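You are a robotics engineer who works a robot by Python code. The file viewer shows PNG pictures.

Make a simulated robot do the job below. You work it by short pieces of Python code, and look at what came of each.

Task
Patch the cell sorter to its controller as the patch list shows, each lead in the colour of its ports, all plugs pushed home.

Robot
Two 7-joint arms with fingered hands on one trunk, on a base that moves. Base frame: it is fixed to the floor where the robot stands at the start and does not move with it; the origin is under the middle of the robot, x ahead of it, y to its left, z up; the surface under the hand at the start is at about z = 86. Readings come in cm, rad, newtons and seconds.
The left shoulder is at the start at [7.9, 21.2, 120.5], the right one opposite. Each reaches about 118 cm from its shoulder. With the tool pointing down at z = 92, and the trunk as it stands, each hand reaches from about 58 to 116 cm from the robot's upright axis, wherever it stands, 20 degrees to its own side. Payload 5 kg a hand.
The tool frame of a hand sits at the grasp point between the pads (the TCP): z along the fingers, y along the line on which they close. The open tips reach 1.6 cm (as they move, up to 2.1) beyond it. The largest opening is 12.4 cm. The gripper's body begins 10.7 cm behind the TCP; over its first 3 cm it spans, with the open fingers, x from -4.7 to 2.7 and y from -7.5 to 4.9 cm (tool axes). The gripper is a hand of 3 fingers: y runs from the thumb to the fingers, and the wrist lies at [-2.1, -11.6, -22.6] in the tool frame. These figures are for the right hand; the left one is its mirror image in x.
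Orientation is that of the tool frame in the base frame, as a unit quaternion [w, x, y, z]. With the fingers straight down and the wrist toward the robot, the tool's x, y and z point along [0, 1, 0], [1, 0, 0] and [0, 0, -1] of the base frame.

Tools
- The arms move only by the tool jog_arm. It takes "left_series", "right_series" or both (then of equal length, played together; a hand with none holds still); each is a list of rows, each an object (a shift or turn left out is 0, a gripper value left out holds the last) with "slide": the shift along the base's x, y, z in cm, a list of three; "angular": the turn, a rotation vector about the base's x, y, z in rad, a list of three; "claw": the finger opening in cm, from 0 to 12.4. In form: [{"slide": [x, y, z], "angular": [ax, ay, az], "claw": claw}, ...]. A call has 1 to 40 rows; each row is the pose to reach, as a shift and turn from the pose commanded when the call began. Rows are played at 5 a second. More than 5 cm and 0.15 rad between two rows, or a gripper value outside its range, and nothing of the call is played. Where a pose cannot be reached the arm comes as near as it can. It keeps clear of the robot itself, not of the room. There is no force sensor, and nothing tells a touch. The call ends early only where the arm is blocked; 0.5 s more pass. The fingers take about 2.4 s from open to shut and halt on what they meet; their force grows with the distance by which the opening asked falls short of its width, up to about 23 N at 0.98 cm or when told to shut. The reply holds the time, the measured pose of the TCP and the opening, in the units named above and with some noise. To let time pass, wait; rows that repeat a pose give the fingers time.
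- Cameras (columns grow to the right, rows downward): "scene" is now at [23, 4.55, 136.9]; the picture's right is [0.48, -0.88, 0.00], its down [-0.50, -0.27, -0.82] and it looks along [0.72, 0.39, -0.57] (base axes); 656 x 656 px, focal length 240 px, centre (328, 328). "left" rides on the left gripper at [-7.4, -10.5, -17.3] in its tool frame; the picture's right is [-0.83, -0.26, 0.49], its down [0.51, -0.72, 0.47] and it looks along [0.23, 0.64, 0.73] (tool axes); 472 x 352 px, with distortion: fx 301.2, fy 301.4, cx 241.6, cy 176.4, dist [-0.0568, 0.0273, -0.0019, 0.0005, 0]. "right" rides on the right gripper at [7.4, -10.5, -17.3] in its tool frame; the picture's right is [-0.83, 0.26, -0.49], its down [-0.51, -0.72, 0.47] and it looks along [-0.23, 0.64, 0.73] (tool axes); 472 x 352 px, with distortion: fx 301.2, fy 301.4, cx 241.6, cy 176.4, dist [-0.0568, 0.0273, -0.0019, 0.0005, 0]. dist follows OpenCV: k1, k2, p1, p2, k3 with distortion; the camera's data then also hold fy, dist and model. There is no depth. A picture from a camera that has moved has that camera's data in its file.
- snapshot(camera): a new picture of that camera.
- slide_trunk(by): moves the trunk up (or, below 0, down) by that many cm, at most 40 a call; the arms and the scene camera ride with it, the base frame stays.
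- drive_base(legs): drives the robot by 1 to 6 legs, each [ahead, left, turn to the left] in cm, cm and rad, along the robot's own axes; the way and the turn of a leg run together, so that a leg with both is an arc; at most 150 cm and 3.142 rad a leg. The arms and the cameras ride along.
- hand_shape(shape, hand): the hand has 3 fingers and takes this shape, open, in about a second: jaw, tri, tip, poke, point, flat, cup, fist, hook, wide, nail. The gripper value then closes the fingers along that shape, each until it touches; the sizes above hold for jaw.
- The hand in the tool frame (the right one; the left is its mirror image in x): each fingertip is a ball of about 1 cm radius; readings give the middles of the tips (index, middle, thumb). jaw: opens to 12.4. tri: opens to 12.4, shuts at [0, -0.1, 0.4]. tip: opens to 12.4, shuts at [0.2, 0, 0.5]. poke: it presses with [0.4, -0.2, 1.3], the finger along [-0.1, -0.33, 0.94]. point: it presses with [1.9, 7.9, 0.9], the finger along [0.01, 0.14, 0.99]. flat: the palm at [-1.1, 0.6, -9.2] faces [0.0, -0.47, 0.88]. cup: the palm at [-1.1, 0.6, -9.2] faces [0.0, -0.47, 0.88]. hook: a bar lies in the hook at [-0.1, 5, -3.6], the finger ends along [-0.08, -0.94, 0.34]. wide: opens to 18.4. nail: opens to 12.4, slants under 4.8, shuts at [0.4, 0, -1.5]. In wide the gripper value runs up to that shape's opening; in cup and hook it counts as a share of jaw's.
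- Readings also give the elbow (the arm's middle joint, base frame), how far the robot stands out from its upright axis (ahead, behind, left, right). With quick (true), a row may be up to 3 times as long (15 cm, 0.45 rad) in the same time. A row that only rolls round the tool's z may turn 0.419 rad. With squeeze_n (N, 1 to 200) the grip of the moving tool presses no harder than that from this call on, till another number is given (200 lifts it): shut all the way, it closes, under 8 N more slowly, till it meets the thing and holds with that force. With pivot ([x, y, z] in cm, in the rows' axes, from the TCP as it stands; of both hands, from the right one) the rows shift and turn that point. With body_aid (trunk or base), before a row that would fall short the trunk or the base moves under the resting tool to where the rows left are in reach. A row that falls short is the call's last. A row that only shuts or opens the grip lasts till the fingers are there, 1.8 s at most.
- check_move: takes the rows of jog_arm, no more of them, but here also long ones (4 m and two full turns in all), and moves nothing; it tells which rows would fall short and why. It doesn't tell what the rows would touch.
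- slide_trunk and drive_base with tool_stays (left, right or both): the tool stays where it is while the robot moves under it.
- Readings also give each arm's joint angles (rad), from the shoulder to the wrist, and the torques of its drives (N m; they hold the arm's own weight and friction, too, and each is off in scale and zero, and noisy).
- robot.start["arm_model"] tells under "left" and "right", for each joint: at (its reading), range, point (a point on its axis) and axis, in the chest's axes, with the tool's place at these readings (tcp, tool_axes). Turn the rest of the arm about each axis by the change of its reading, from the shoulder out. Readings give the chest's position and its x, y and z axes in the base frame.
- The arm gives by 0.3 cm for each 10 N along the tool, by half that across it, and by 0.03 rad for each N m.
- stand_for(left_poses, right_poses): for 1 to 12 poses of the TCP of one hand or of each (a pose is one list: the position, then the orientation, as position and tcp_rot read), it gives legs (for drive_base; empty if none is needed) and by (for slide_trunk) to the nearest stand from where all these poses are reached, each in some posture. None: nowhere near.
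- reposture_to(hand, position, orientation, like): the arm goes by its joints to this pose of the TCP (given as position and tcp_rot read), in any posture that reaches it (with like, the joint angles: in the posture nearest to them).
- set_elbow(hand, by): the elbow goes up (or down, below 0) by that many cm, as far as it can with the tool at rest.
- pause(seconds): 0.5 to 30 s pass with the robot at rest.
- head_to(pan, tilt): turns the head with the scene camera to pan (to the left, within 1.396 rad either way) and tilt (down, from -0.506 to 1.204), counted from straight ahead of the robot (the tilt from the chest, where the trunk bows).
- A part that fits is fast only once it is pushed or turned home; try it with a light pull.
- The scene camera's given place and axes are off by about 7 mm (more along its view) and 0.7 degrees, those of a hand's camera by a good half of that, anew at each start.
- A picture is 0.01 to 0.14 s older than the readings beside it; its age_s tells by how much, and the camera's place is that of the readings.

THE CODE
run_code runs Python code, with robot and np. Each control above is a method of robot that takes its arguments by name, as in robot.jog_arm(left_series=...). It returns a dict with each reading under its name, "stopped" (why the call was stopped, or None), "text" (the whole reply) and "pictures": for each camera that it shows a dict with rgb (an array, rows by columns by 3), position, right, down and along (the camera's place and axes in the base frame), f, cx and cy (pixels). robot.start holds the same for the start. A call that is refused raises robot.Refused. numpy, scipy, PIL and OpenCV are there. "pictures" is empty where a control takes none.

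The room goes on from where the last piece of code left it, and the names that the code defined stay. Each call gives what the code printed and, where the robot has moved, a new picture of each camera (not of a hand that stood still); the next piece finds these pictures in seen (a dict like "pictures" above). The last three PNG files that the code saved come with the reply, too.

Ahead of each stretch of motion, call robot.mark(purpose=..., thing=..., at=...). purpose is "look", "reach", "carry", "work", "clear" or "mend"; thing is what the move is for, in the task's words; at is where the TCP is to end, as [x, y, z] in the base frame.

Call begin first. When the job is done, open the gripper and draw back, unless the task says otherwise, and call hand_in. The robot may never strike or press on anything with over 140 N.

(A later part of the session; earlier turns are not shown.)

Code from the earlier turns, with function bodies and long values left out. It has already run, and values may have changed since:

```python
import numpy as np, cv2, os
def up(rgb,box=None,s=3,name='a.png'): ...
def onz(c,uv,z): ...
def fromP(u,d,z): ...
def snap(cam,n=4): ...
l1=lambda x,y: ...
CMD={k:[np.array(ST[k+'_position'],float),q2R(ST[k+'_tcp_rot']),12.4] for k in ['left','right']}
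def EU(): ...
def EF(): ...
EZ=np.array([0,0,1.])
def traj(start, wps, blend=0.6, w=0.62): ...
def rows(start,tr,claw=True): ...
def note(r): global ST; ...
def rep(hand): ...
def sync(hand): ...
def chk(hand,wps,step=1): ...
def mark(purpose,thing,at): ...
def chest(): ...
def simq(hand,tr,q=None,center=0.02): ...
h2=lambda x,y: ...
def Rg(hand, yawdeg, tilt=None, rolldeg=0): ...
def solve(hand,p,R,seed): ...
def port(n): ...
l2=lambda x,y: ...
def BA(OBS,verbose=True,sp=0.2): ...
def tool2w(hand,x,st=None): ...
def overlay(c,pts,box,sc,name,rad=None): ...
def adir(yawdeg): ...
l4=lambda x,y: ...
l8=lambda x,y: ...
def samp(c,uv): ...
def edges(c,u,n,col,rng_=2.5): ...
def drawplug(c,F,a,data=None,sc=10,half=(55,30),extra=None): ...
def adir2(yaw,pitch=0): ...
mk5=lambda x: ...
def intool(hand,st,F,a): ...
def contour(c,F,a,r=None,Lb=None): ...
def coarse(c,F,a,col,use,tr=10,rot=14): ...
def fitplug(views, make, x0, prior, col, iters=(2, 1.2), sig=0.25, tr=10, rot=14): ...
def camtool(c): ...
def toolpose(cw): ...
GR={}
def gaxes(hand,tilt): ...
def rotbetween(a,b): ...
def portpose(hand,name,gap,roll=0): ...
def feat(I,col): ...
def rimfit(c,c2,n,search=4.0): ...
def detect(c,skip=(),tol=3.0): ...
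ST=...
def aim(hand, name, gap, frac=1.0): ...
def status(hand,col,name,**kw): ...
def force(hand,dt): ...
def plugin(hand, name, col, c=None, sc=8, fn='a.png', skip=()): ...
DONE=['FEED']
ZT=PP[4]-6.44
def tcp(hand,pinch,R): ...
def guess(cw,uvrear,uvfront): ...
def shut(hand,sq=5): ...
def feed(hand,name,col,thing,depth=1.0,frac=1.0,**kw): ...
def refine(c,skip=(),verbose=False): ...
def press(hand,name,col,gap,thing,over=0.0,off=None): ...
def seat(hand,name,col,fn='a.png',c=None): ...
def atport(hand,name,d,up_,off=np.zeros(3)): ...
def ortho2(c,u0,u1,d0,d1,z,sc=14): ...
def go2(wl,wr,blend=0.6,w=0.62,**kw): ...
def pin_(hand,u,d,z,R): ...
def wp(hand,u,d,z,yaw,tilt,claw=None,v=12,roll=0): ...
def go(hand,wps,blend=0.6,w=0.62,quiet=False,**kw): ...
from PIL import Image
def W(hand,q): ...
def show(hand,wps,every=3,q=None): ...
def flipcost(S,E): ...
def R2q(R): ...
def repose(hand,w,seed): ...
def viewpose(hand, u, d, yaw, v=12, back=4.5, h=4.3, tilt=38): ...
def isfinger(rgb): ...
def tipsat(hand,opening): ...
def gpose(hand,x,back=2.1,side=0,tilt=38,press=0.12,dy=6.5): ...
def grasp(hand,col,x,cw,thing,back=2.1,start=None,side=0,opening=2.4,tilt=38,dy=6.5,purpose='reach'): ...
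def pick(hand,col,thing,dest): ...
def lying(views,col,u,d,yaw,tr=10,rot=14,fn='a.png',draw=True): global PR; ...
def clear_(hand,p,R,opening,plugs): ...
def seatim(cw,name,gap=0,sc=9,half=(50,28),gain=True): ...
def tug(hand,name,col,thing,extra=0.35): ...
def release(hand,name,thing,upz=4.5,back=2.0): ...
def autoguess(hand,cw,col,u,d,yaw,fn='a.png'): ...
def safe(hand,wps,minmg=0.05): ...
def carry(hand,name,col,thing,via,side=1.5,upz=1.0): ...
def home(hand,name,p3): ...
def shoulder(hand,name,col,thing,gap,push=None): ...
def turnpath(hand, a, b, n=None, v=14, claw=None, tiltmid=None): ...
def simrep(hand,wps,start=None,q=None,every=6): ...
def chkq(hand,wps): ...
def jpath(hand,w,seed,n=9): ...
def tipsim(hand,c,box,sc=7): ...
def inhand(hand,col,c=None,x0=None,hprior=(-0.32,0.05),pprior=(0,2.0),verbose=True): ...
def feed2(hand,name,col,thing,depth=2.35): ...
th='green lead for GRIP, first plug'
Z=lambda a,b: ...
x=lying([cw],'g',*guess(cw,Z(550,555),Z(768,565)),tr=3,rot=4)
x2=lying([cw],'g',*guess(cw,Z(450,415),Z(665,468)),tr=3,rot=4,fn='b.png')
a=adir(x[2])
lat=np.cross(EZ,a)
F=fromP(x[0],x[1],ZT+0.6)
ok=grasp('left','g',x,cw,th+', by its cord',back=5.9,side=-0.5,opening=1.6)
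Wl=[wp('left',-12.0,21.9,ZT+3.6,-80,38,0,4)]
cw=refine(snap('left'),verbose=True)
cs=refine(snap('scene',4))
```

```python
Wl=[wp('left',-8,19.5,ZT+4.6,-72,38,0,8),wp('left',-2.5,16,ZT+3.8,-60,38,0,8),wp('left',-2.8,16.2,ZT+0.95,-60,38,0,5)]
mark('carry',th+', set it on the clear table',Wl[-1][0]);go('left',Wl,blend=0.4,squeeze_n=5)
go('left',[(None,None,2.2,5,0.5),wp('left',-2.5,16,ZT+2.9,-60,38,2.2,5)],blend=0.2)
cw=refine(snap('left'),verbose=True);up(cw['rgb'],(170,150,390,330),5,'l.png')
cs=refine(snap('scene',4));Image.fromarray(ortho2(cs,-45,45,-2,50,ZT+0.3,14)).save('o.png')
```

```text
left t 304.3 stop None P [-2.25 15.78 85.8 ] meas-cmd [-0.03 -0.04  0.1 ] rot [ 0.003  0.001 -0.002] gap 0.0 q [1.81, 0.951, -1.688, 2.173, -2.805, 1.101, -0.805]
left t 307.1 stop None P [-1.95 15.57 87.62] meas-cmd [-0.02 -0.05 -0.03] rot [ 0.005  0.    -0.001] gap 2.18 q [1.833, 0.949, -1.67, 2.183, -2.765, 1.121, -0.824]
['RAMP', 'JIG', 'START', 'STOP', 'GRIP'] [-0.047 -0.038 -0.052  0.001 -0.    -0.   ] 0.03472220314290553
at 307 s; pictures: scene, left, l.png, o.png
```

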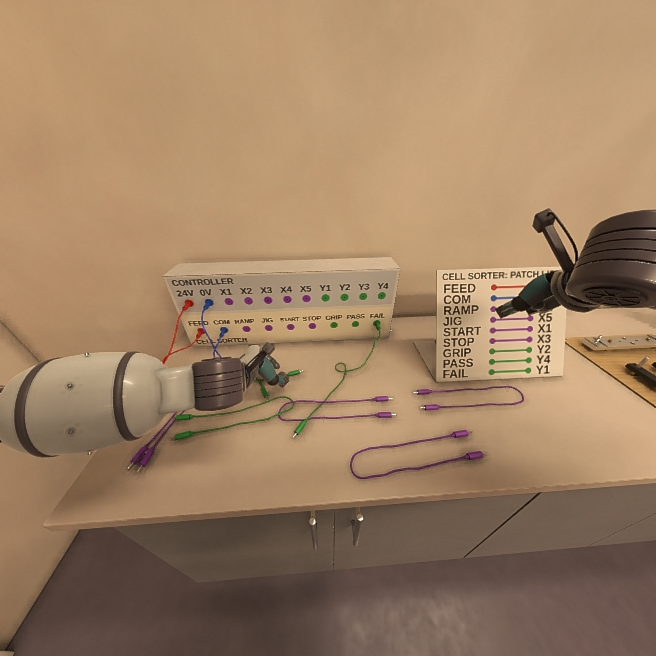

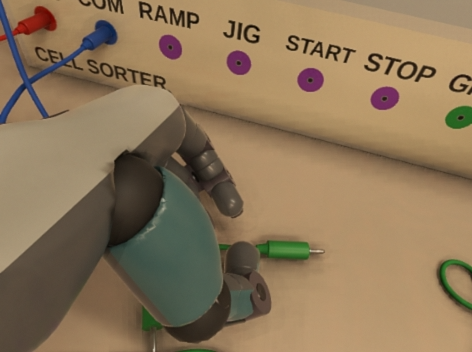

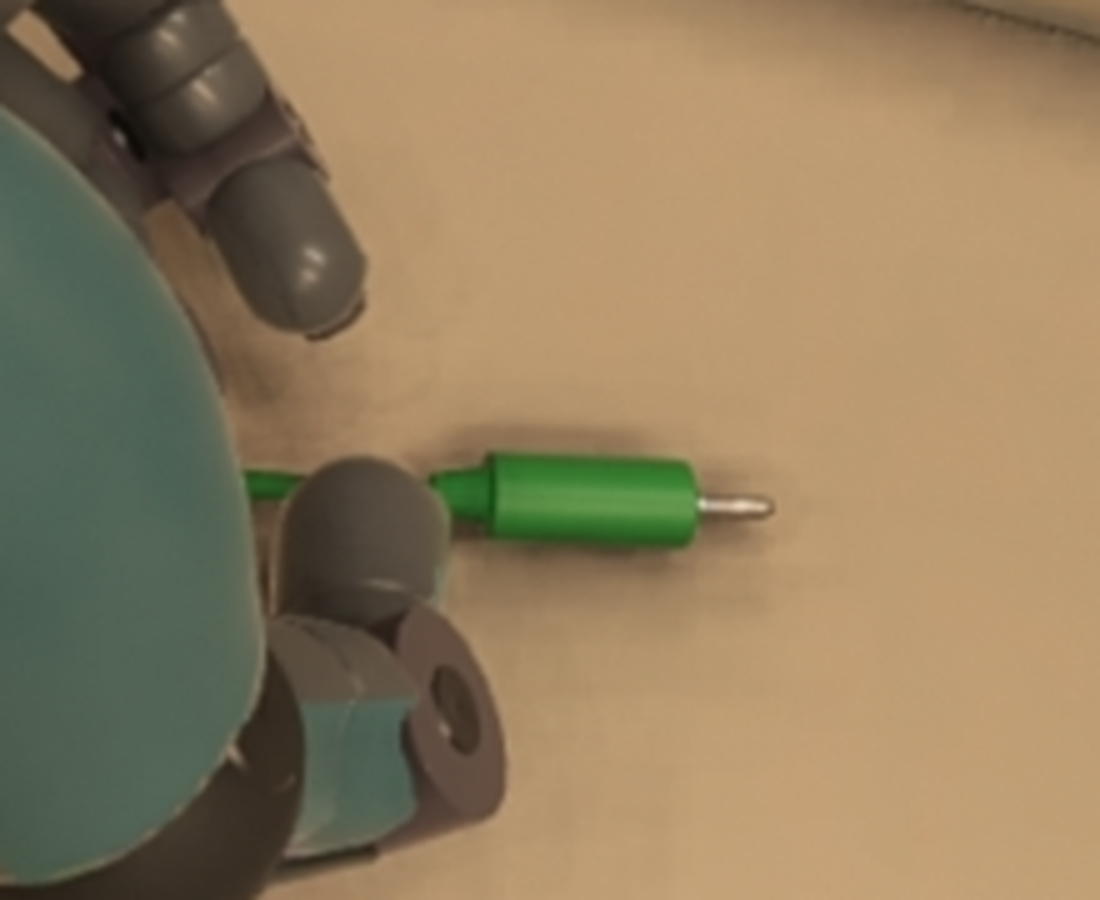

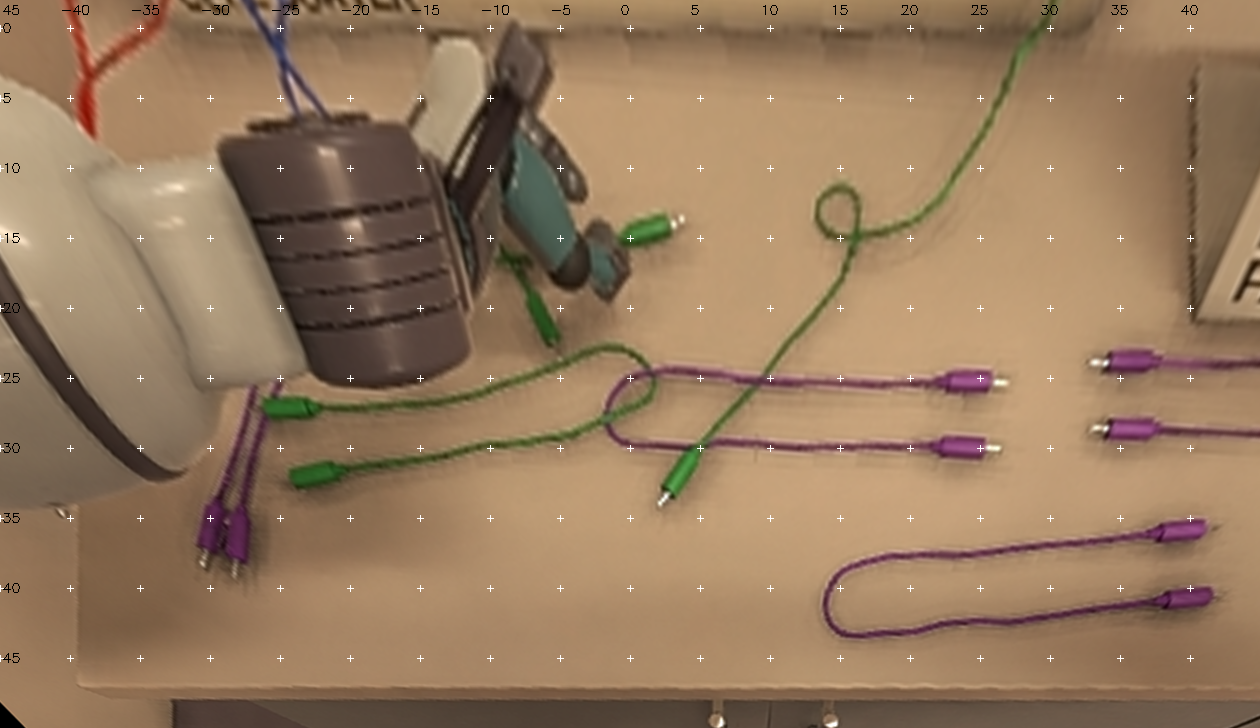

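```python
Z=lambda a,b:(170+a/5,150+b/5)
x=lying([cw],'g',*guess(cw,Z(492,497),Z(690,503)),tr=4,rot=6,fn='b.png')
if grasp('left','g',x,cw,th,back=2.3,opening=2.2) and pick('left','g',th,'GRIP'):
    g=carry('left','GRIP','g',th,[wp('left',4,13.5,93,-45,38,0,12)],side=-2.5,upz=0.7)
```

```text
front face u,d,yaw [  2.79  14.33 -74.43] sd [0.01 0.01 0.25] rms 0.37 n [62] edge excess px [0.16 0.13]
left t 308.8 stop None P [ 1.17 14.68 85.74] meas-cmd [-0.04  0.03  0.3 ] rot [ 0.    -0.002  0.002] gap 2.2 q [1.827, 0.908, -1.695, 2.11, -2.759, 0.974, -0.906]
off [ 0.01 -0.01 -0.04] dz 0.3 [[-0.48, 2.15, -1.54], [1.32, -0.47, -5.61], [-0.3, -2.27, -1.67]]
shut: t 309.6 gap 1.0 [[-0.64, 1.35, -1.44], [1.32, -0.47, -5.61], [-0.42, -1.65, -1.71]]
left t 310.9 stop None P [ 1.17 14.68 87.68] meas-cmd [-0.04  0.03  0.04] rot [ 0.    -0.002  0.002] gap 0.58 q [1.868, 0.913, -1.696, 2.128, -2.717, 0.99, -0.916]
in hand: ahead,y,up,yaw,pitch [ 2.14  0.15 -0.31 -9.43 -0.26] sd [0.02 0.04 0.05 1.22 1.7 ] rms 0.07 n 24 tips [[-0.55, 1.07, -1.45], [-0.35, -1.72, -1.68]]
19 rows; every row is in reach
left fingertips at the last pose, as now bent (base frame): [[90.5, 41.2, 92.9], [87.2, 37.8, 95.7], [91.4, 38.6, 93.0]]
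sim: err 0.0 margin 0.12 |q2| range 0.01 0.91 elbow z min 110 q end [ 2.27 -0.01 -2.11  1.39 -1.87  1.76  0.21]
left t 315.0 stop None P [13.81  4.24 91.46] meas-cmd [ 0.08  0.07 -0.  ] rot [ 0.002  0.001 -0.001] gap 0.35 q [2.194, 0.028, -1.991, 1.393, -1.99, 1.85, 0.176]
in hand: ahead,y,up,yaw,pitch [ 2.2   0.11 -0.32 -7.44  0.01] sd [0.02 0.03 0.05 1.13 1.68] rms 0.14 n 25 tips [[-0.64, 0.97, -1.35], [-0.16, -1.55, -1.65]]
['X5', 'Y1', 'Y2', 'STOP', 'GRIP', 'PASS'] [-0.078 -0.038  0.016  0.001 -0.    -0.   ] 0.16208283201075346
tip-port u,d,z [-0.04  1.15 -0.06] axis yaw,pitch [1.9 0.3] tool(cam)-cmd [0.08 0.   0.01]
at 315 s; pictures: scene, left, b.png, a.png
```

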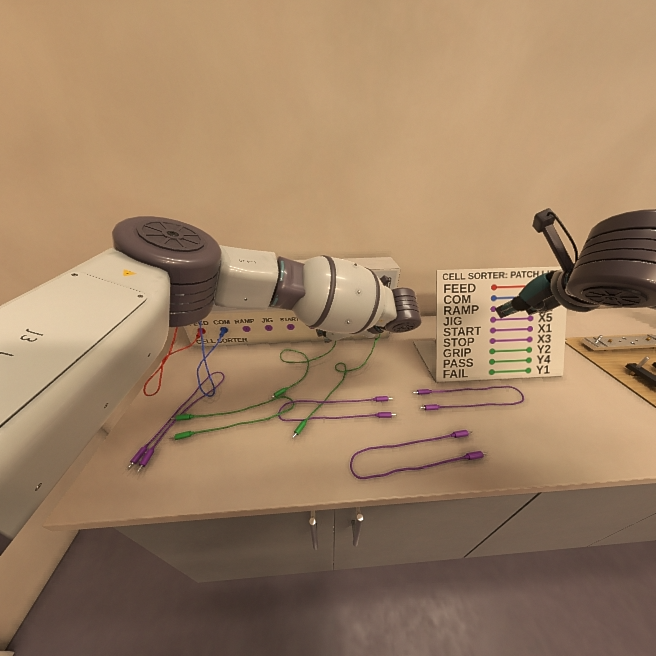

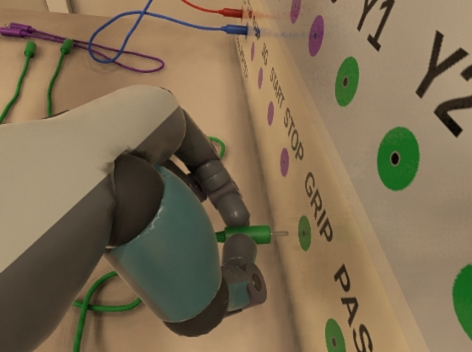

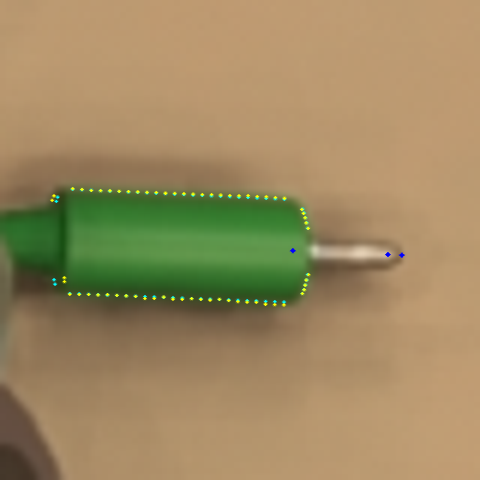

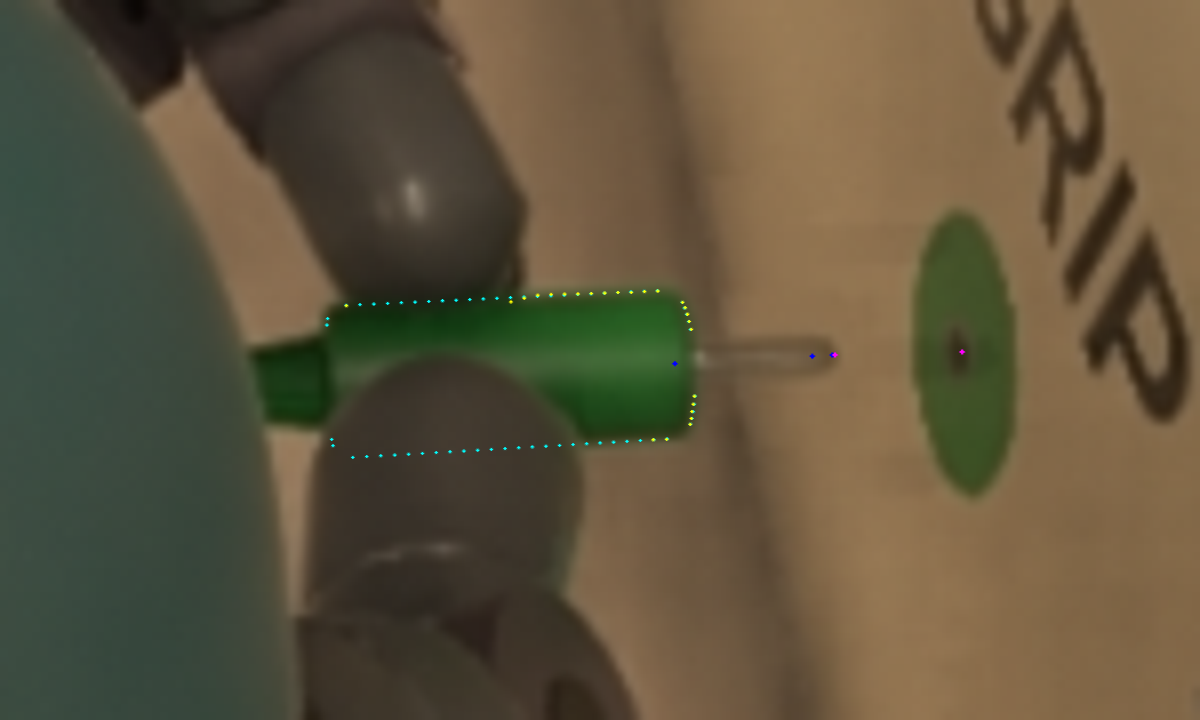

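```python
feed2('left','GRIP','g',th)
```

```text
left t 316.7 stop None P [13.74  2.67 91.59] meas-cmd [0.07 0.25 0.05] rot [0.002 0.001 0.003] gap 0.37 q [2.196, 0.028, -1.998, 1.361, -2.005, 1.817, 0.12]
in hand: ahead,y,up,yaw,pitch [ 2.12  0.12 -0.31 -7.8   0.37] sd [0.02 0.03 0.05 1.16 1.71] rms 0.07 n 22 tips [[-0.64, 0.97, -1.35], [-0.16, -1.55, -1.65]]
entered [ 0.   -0.41  0.05] force [0.4 3.4 0.7]
left t 318.4 stop None P [13.81  1.31 91.66] meas-cmd [0.14 0.64 0.12] rot [ 0.005  0.004 -0.002] gap 0.3 q [2.192, 0.016, -2.002, 1.316, -2.011, 1.799, 0.087]
force [-0.4 15.5 -0. ] [[-0.68, 1.11, -1.28], [1.17, -0.18, -7.15], [-0.13, -1.45, -1.72]]
['X5', 'Y1', 'Y2', 'Y3'] [-0.026  0.034  0.029  0.001 -0.     0.   ] 0.21064502797875662
at 318 s; pictures: scene, left, b.png, a.png
```

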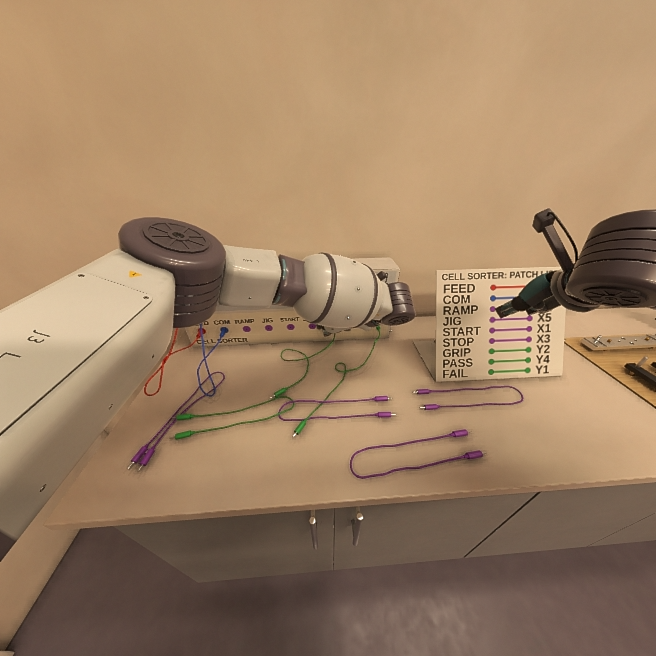

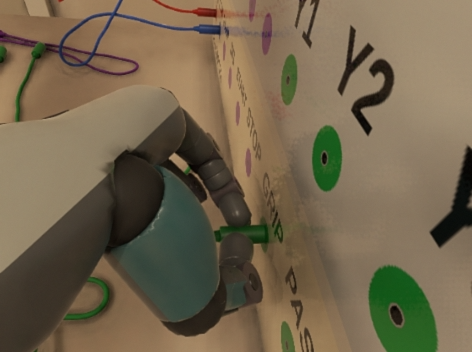

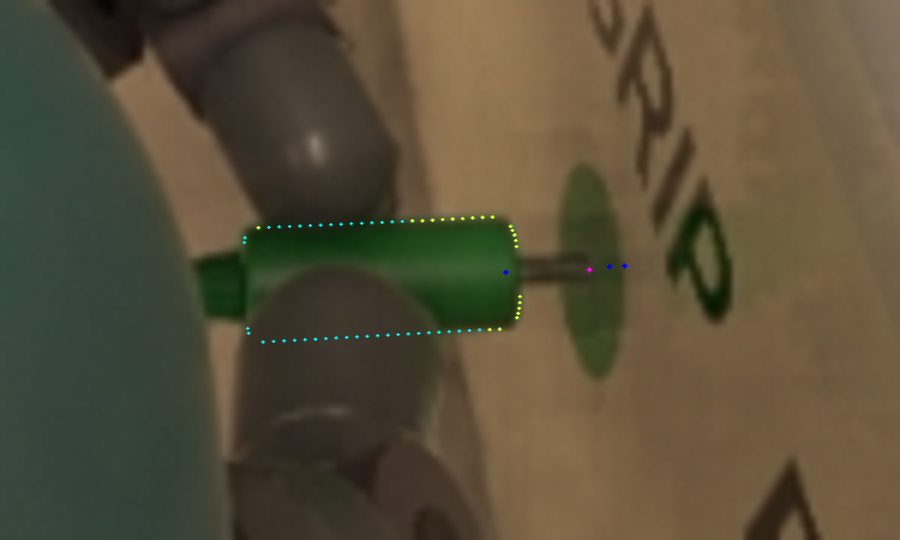

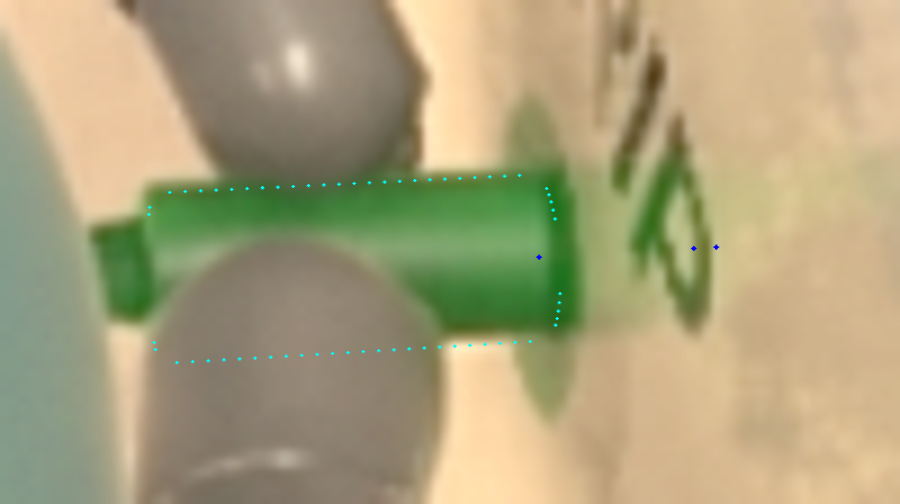

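```python
Image.fromarray(tug('left','GRIP','g',th,0.4)).save('a.png')
cs=refine(snap('scene',5));Image.fromarray(ortho2(cs,-45,45,-2,50,ZT+0.3,14)).save('o.png')
V=viewpose('left',23.8,25.3,-90,v=9)
Wl=[wp('left',15,15,100,-25,38,2.4,14),wp('left',17,23,96,-66,38,2.4,14),V]
o=show('left',[(CMD['left'][0]+EZ*4.5-EF()*2,None,2.4,9)]+Wl,4)
```

```text
left t 319.6 stop None P [13.74  1.55 91.65] meas-cmd [ 0.07 -0.16  0.11] rot [ 0.005  0.004 -0.002] gap 0.3 q [2.194, 0.023, -2.0, 1.333, -2.011, 1.805, 0.099]
pull force [-2.4 -4.2  0.4]
['X5', 'Y1', 'Y2', 'Y3'] [-0.049 -0.085  0.032  0.001 -0.     0.   ] 0.07931109294784733
0 [14.  2. 92.] [ 2.23  0.01 -2.04  1.34 -1.96  1.78  0.12] e 0.0 mg 0.23 elb [-10.  32. 125.] wr [ 27.  16. 108.]
4 [14.  5. 96.] [ 2.36  0.05 -2.07  1.53 -1.9   1.74  0.15] e 0.0 mg 0.26 elb [-12.  33. 131.] wr [ 26.  21. 113.]
8 [15. 14. 98.] [ 2.42  0.22 -2.04  1.97 -2.14  1.62  0.03] e 0.0 mg 0.39 elb [-20.  34. 134.] wr [ 19.  33. 115.]
12 [17. 20. 96.] [ 2.31  0.42 -1.99  2.2  -2.48  1.44 -0.27] e 0.0 mg 0.32 elb [-30.  35. 129.] wr [ 11.  39. 112.]
16 [19. 24. 91.] [ 2.04  0.58 -1.83  2.24 -2.7   1.2  -0.7 ] e 0.0 mg 0.16 elb [-37.  37. 117.] wr [  7.  39. 108.]
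19 [20. 25. 89.] [ 1.84  0.62 -1.68  2.22 -2.73  1.13 -0.94] e 0.0 mg 0.13 elb [-38.  39. 110.] wr [  6.  38. 105.]
at 320 s; pictures: scene, a.png, o.png
```

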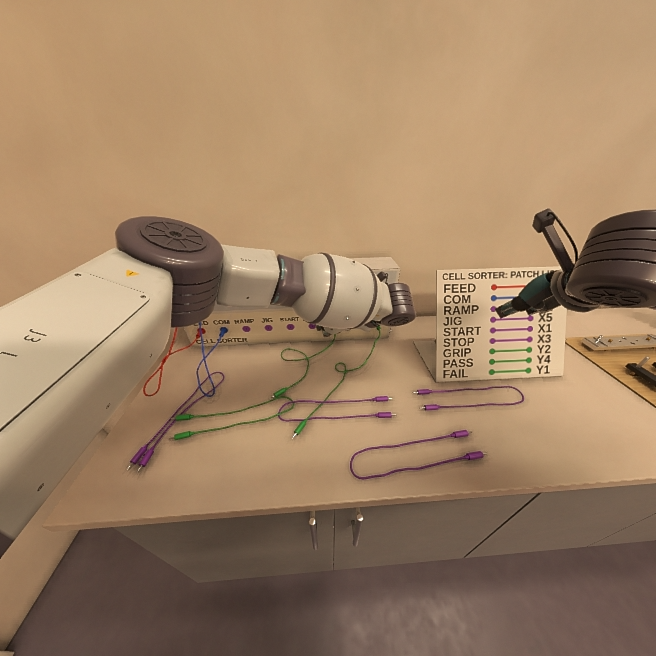

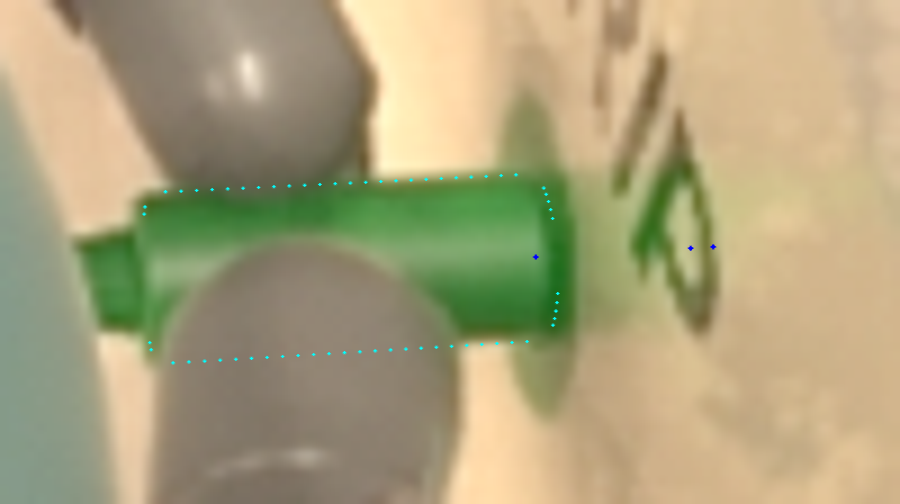

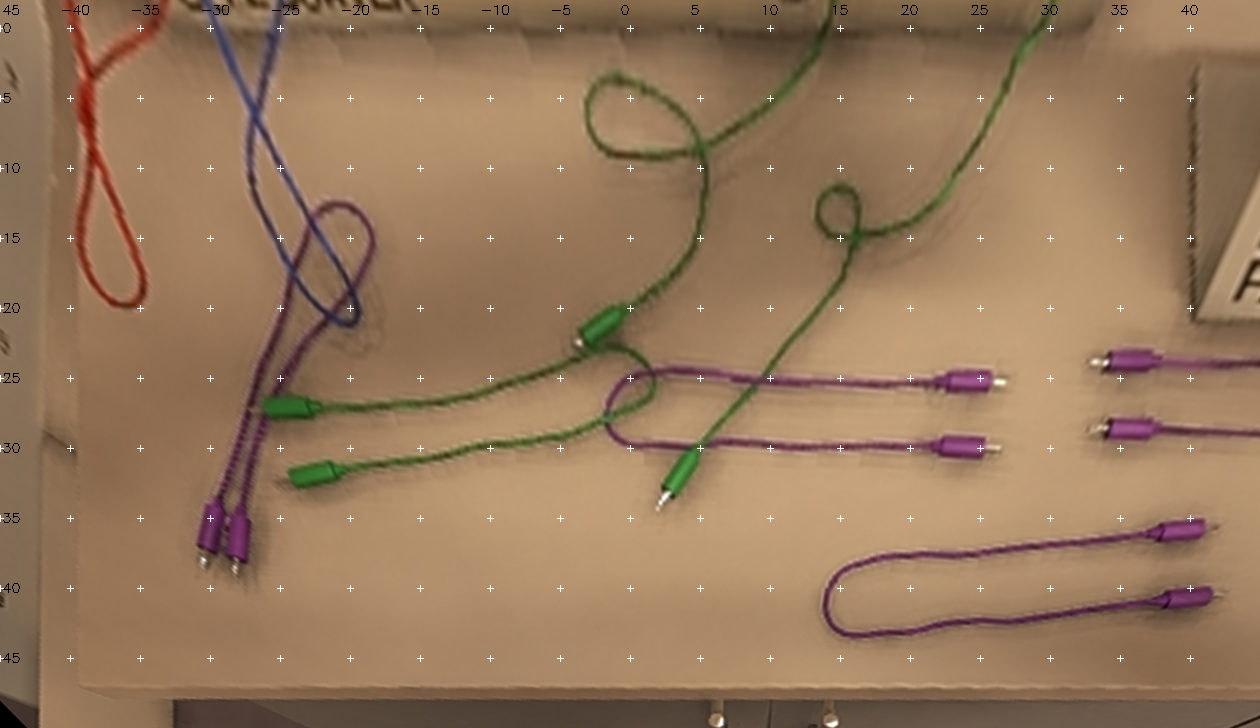

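```python
DONE.append('GRIP')
def leave(hand,name,thing,nextthing,wps):
    W0=release(hand,name,thing)
    if not safe(hand,W0+wps): return False
    go(hand,W0,blend=0.3,quiet=True);mark('reach',nextthing,wps[-1][0]);return go(hand,wps)
th='purple lead for STOP, first plug'
if leave('left','GRIP','green lead',th,Wl):
    cw=refine(snap('left'),verbose=True);x=autoguess('left',cw,'p',23.8,25.3,-90,fn='b.png')
```

```text
23 rows; every row is in reach
left fingertips at the last pose, as now bent (base frame): [[73.8, 29.0, 90.5], [70.8, 33.1, 93.9], [71.4, 28.3, 90.5]]
sim: err 0.0 margin 0.13 |q2| range 0.0 0.62 elbow z min 110 q end [ 1.85  0.62 -1.68  2.22 -2.73  1.12 -0.93]
left t 326.3 stop None P [19.95 25.24 89.19] meas-cmd [-0.03  0.06  0.14] rot [ 0.001 -0.002 -0.   ] gap 2.44 q [2.227, 0.511, -2.103, 2.213, -2.782, 0.983, -0.534]
['START', 'STOP', 'PASS'] [ 0.023 -0.026 -0.099  0.001 -0.    -0.   ] 0.10985974378243668
front face u,d,yaw [ 25.47  25.49 -90.23] sd [0.01 0.01 0.28] rms 0.26 n [61] edge excess px [0.22 0.24]
at 326 s; pictures: scene, left, b.png
```

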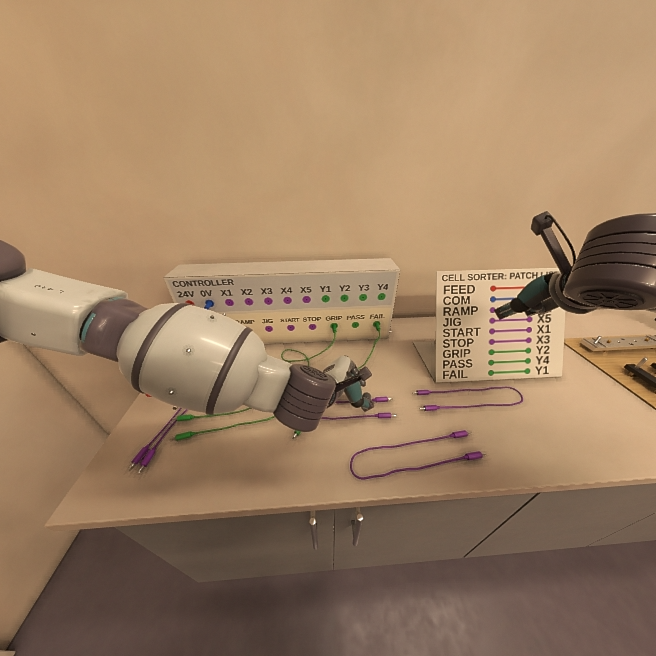

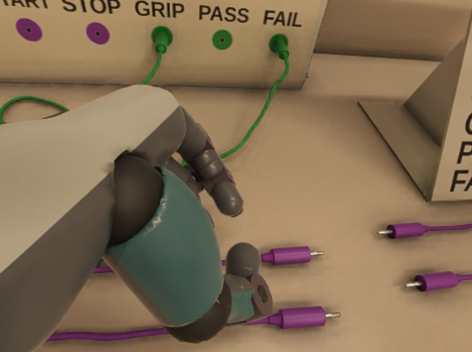

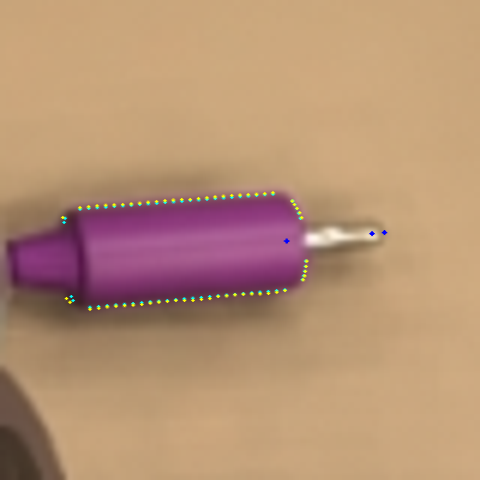

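```python
if grasp('left','p',x,cw,th,back=2.3,opening=2.1,side=0.05) and pick('left','p',th,'STOP'):
    g=carry('left','STOP','p',th,[wp('left',19,23,95,-66,38,0,13),wp('left',11,16,97,-25,38,0,14)],side=0.5,upz=1.5)
```

```text
left t 328.4 stop None P [23.64 25.28 86.21] meas-cmd [-0.26  0.05  0.86] rot [-0.011  0.016  0.003] gap 2.06 q [2.171, 0.424, -2.089, 2.142, -2.782, 0.993, -0.513]
off [ 0.09 -0.02 -0.13] dz 0.86 [[-0.51, 2.08, -1.36], [1.29, -0.42, -5.67], [-0.53, -2.07, -1.56]]
at 328 s; pictures: scene, left
```

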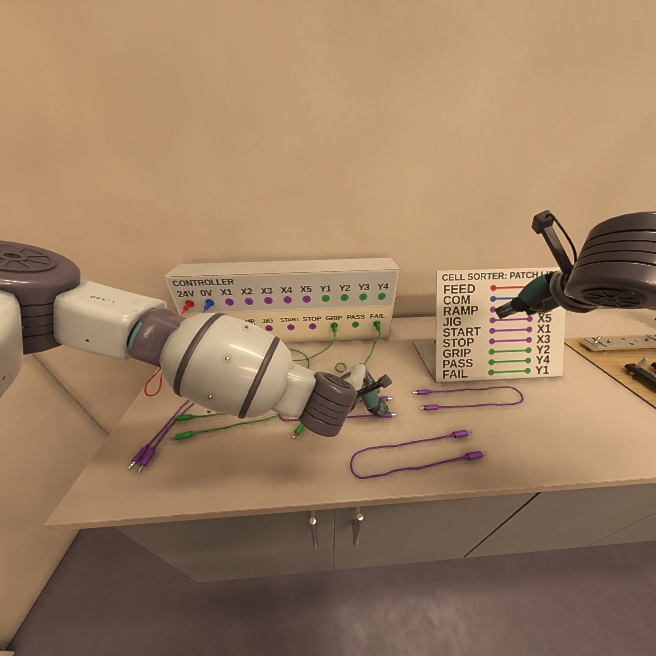

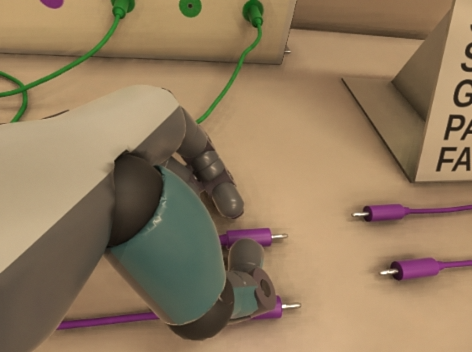

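```python
p=CMD['left'][0].copy();R=CMD['left'][1];lat=R[:,1]*[1,1,0];lat/=np.linalg.norm(lat)
pe=p+EZ*0.75+EF()*2.0+EU()*0.1
mark('mend',th+', nudge it away from its neighbour',pe)
go('left',[(p+EZ*0.95,None,None,3),(p+EZ*0.95+EF()*1.2,None,None,3),(pe,None,None,3)],blend=0.2)
cw=refine(snap('left'),verbose=True);up(cw['rgb'],(170,150,390,330),5,'l.png')
```

```text
left t 330.4 stop None P [23.93 23.32 86.15] meas-cmd [-0.07  0.09  0.05] rot [-0.002  0.001 -0.001] gap 2.12 q [2.183, 0.417, -2.093, 2.103, -2.787, 0.963, -0.522]
['STOP', 'PASS'] [ 0.027  0.034 -0.076  0.    -0.    -0.   ] 0.15006539068474467
at 331 s; pictures: scene, left, l.png
```

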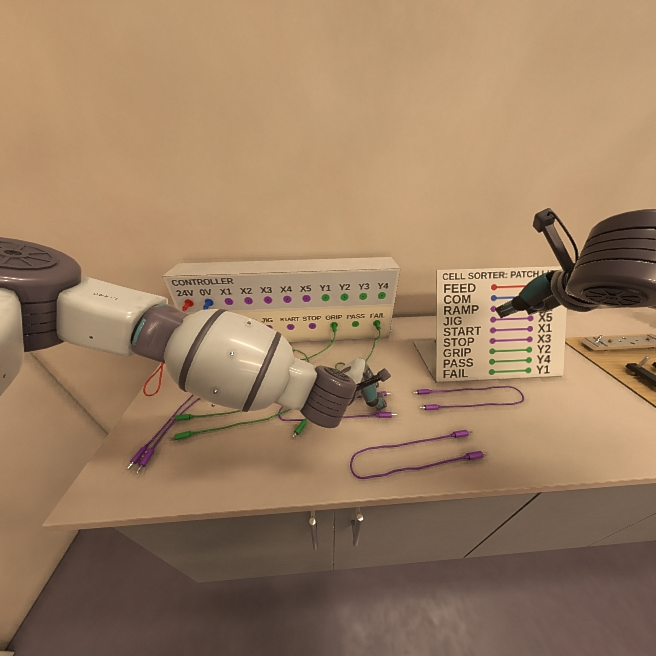

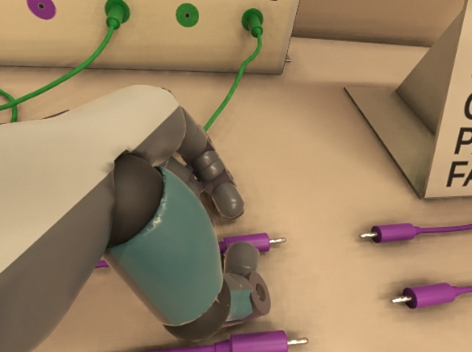

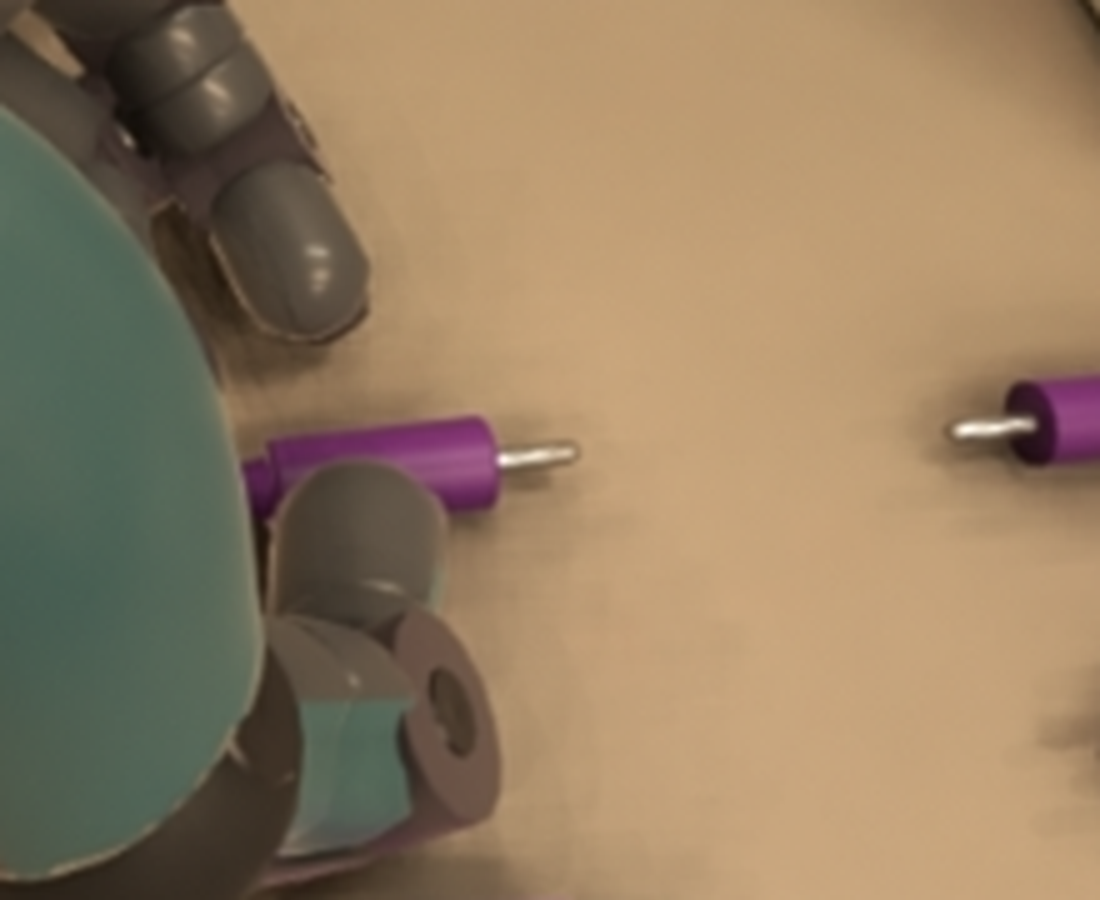

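```python
Z=lambda a,b:(170+a/5,150+b/5)
x=lying([cw],'p',*guess(cw,Z(272,486),Z(490,463)),tr=3,rot=4,fn='b.png')
def grasp(hand,col,x,cw,thing,back=2.3,side=0,opening=2.2,tilt=38,dy=6.5,purpose='reach',hover=1.9):
    pw,Rw=toolpose(cw);off=0.7*(CMD[hand][0]-pw);off[2]=max(off[2],-0.03)
    pg,R=gpose(hand,x,back,side,tilt,dy=dy);mark(purpose,thing,pg+off)
    go(hand,[(pg+off+EZ*hover,R,opening,7 if hover>1 else 3),(pg+off,None,opening,3)],blend=0.3,squeeze_n=5);GR[hand]=dict(tilt=tilt,tq=np.array(ST[hand+'_joint torques']))
    dz=ST[hand+'_position'][2]-CMD[hand][0][2];print('off',off.round(2),'dz',round(dz,2),ST[hand+'_fingertips'])
    return dz<0.42
if grasp('left','p',x,cw,th,opening=2.1,side=0.15,hover=0.65) and pick('left','p',th,'STOP'):
    g=carry('left','STOP','p',th,[wp('left',19,22,95,-66,38,0,13),wp('left',11,16,97,-25,38,0,14)],side=0.5,upz=1.5)
```

```text
front face u,d,yaw [ 25.43  23.91 -87.33] sd [0.01 0.01 0.26] rms 0.12 n [41] edge excess px [0.06 0.02]
left t 332.0 stop None P [23.81 23.66 85.71] meas-cmd [-0.04 -0.    0.26] rot [-0.003  0.002 -0.002] gap 2.18 q [2.161, 0.408, -2.084, 2.119, -2.794, 1.033, -0.489]
off [ 0.08 -0.05 -0.03] dz 0.26 [[-0.51, 2.08, -1.36], [1.29, -0.42, -5.67], [-0.33, -2.15, -1.62]]
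shut: t 333.6 gap 0.69 [[-0.54, 1.1, -1.52], [1.19, -0.4, -6.3], [-0.37, -1.72, -1.69]]
left t 334.7 stop None P [23.9  23.67 87.65] meas-cmd [0.04 0.   0.  ] rot [-0.004  0.    -0.004] gap 0.62 q [2.189, 0.417, -2.066, 2.135, -2.756, 1.038, -0.506]
in hand: ahead,y,up,yaw,pitch [ 2.22  0.21 -0.32 -8.69 -0.75] sd [0.02 0.04 0.05 1.24 1.75] rms 0.22 n 25 tips [[-0.54, 1.1, -1.52], [-0.28, -1.68, -1.61]]
21 rows; every row is in reach
left fingertips at the last pose, as now bent (base frame): [[88.4, 47.8, 93.0], [84.9, 44.5, 95.8], [89.3, 45.2, 92.9]]
sim: err 0.0 margin 0.12 |q2| range 0.12 0.5 elbow z min 116 q end [ 2.3   0.12 -2.12  1.53 -1.93  1.74  0.22]
left t 339.2 stop None P [ 6.9   4.17 91.41] meas-cmd [ 0.08 -0.02 -0.09] rot [0.007 0.    0.001] gap 0.37 q [2.225, 0.155, -2.039, 1.529, -2.019, 1.81, 0.195]
in hand: ahead,y,up,yaw,pitch [ 2.23  0.12 -0.34 -5.76 -0.88] sd [0.02 0.04 0.05 1.31 1.79] rms 0.1 n 23 tips [[-0.54, 0.98, -1.47], [-0.3, -1.59, -1.61]]
['X3', 'X4', 'X5', 'Y1', 'START', 'STOP'] [-0.033 -0.002 -0.009  0.002  0.001  0.001] 0.3006295400764962
tip-port u,d,z [-0.04  1.16 -0.06] axis yaw,pitch [2.9 0. ] tool(cam)-cmd [ 0.04 -0.01 -0.03]
at 339 s; pictures: scene, left, b.png, a.png
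```

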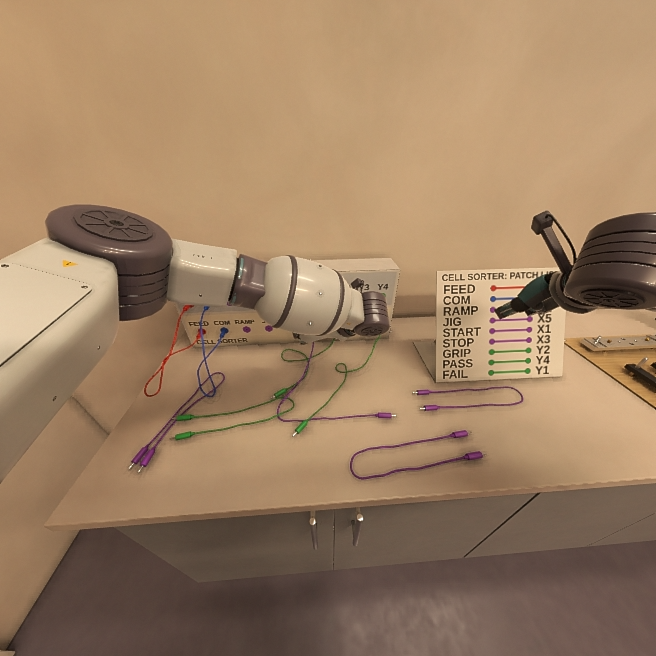

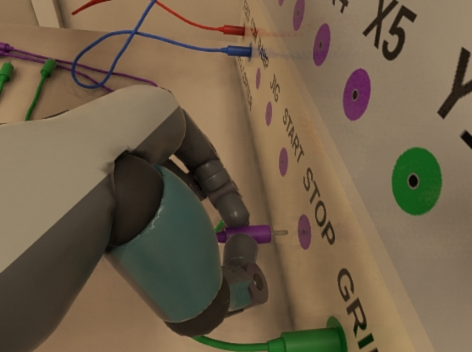

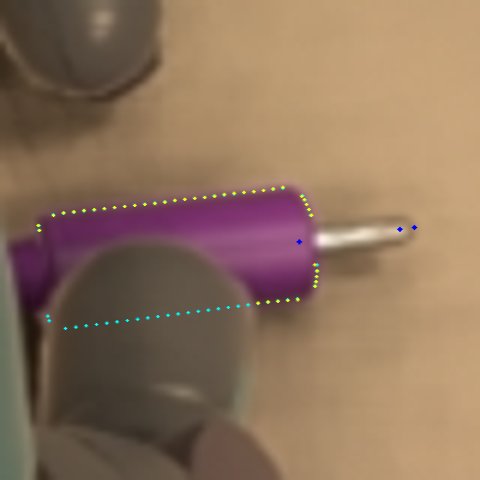

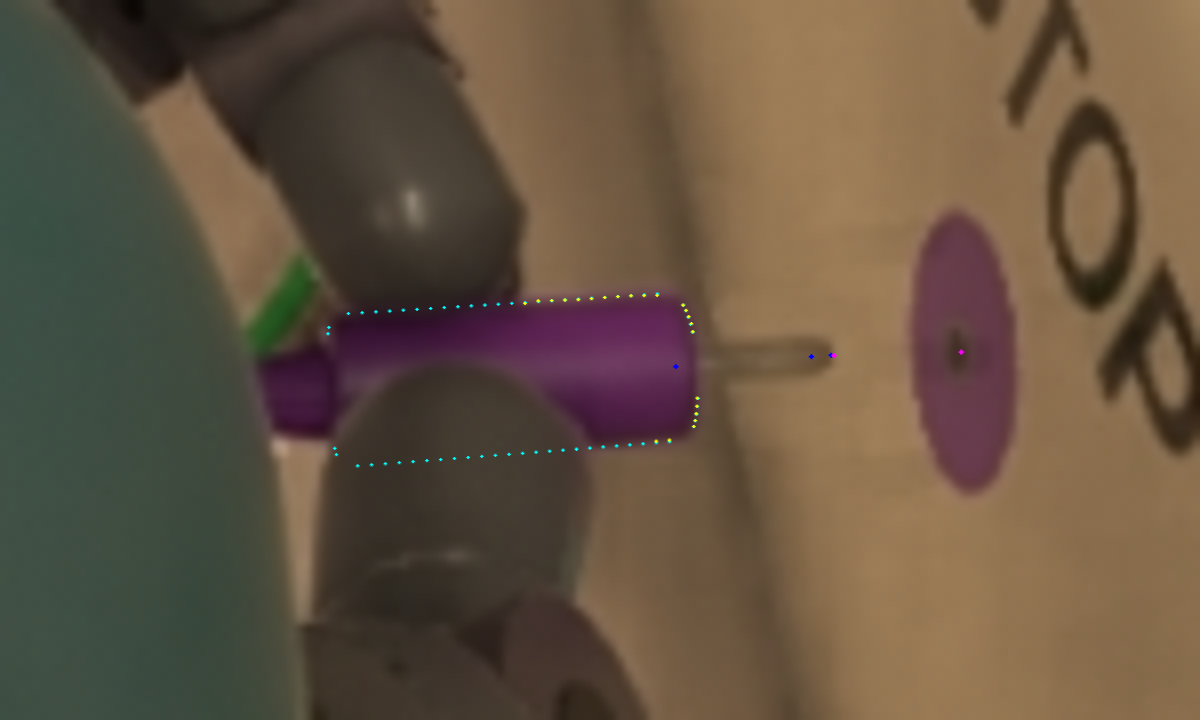

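```python
feed2('left','STOP','p',th)
```

```text
left t 340.9 stop None P [ 6.88  2.49 91.54] meas-cmd [ 0.18  0.07 -0.02] rot [-0.    -0.004  0.001] gap 0.42 q [2.231, 0.166, -2.046, 1.515, -2.049, 1.758, 0.14]
in hand: ahead,y,up,yaw,pitch [ 2.04  0.01 -0.31 -6.48  0.36] sd [0.02 0.03 0.05 1.16 1.71] rms 0.08 n 22 tips [[-0.56, 1.11, -1.42], [-0.31, -1.61, -1.75]]
entered [ 0.13 -0.35  0.23] force [0.5 3.3 1.6]
left t 342.8 stop None P [ 6.76  1.25 91.58] meas-cmd [0.06 0.58 0.02] rot [-0.002 -0.003 -0.001] gap 0.31 q [2.225, 0.155, -2.047, 1.471, -2.054, 1.744, 0.11]
force [-0.5 14.1  1.8] [[-0.73, 1.1, -1.43], [1.23, -0.27, -7.1], [-0.2, -1.44, -1.78]]
['X4', 'X5', 'Y1'] [0.095 0.001 0.086 0.001 0.001 0.001] 0.19897655654054347
at 343 s; pictures: scene, left, b.png, a.png
```

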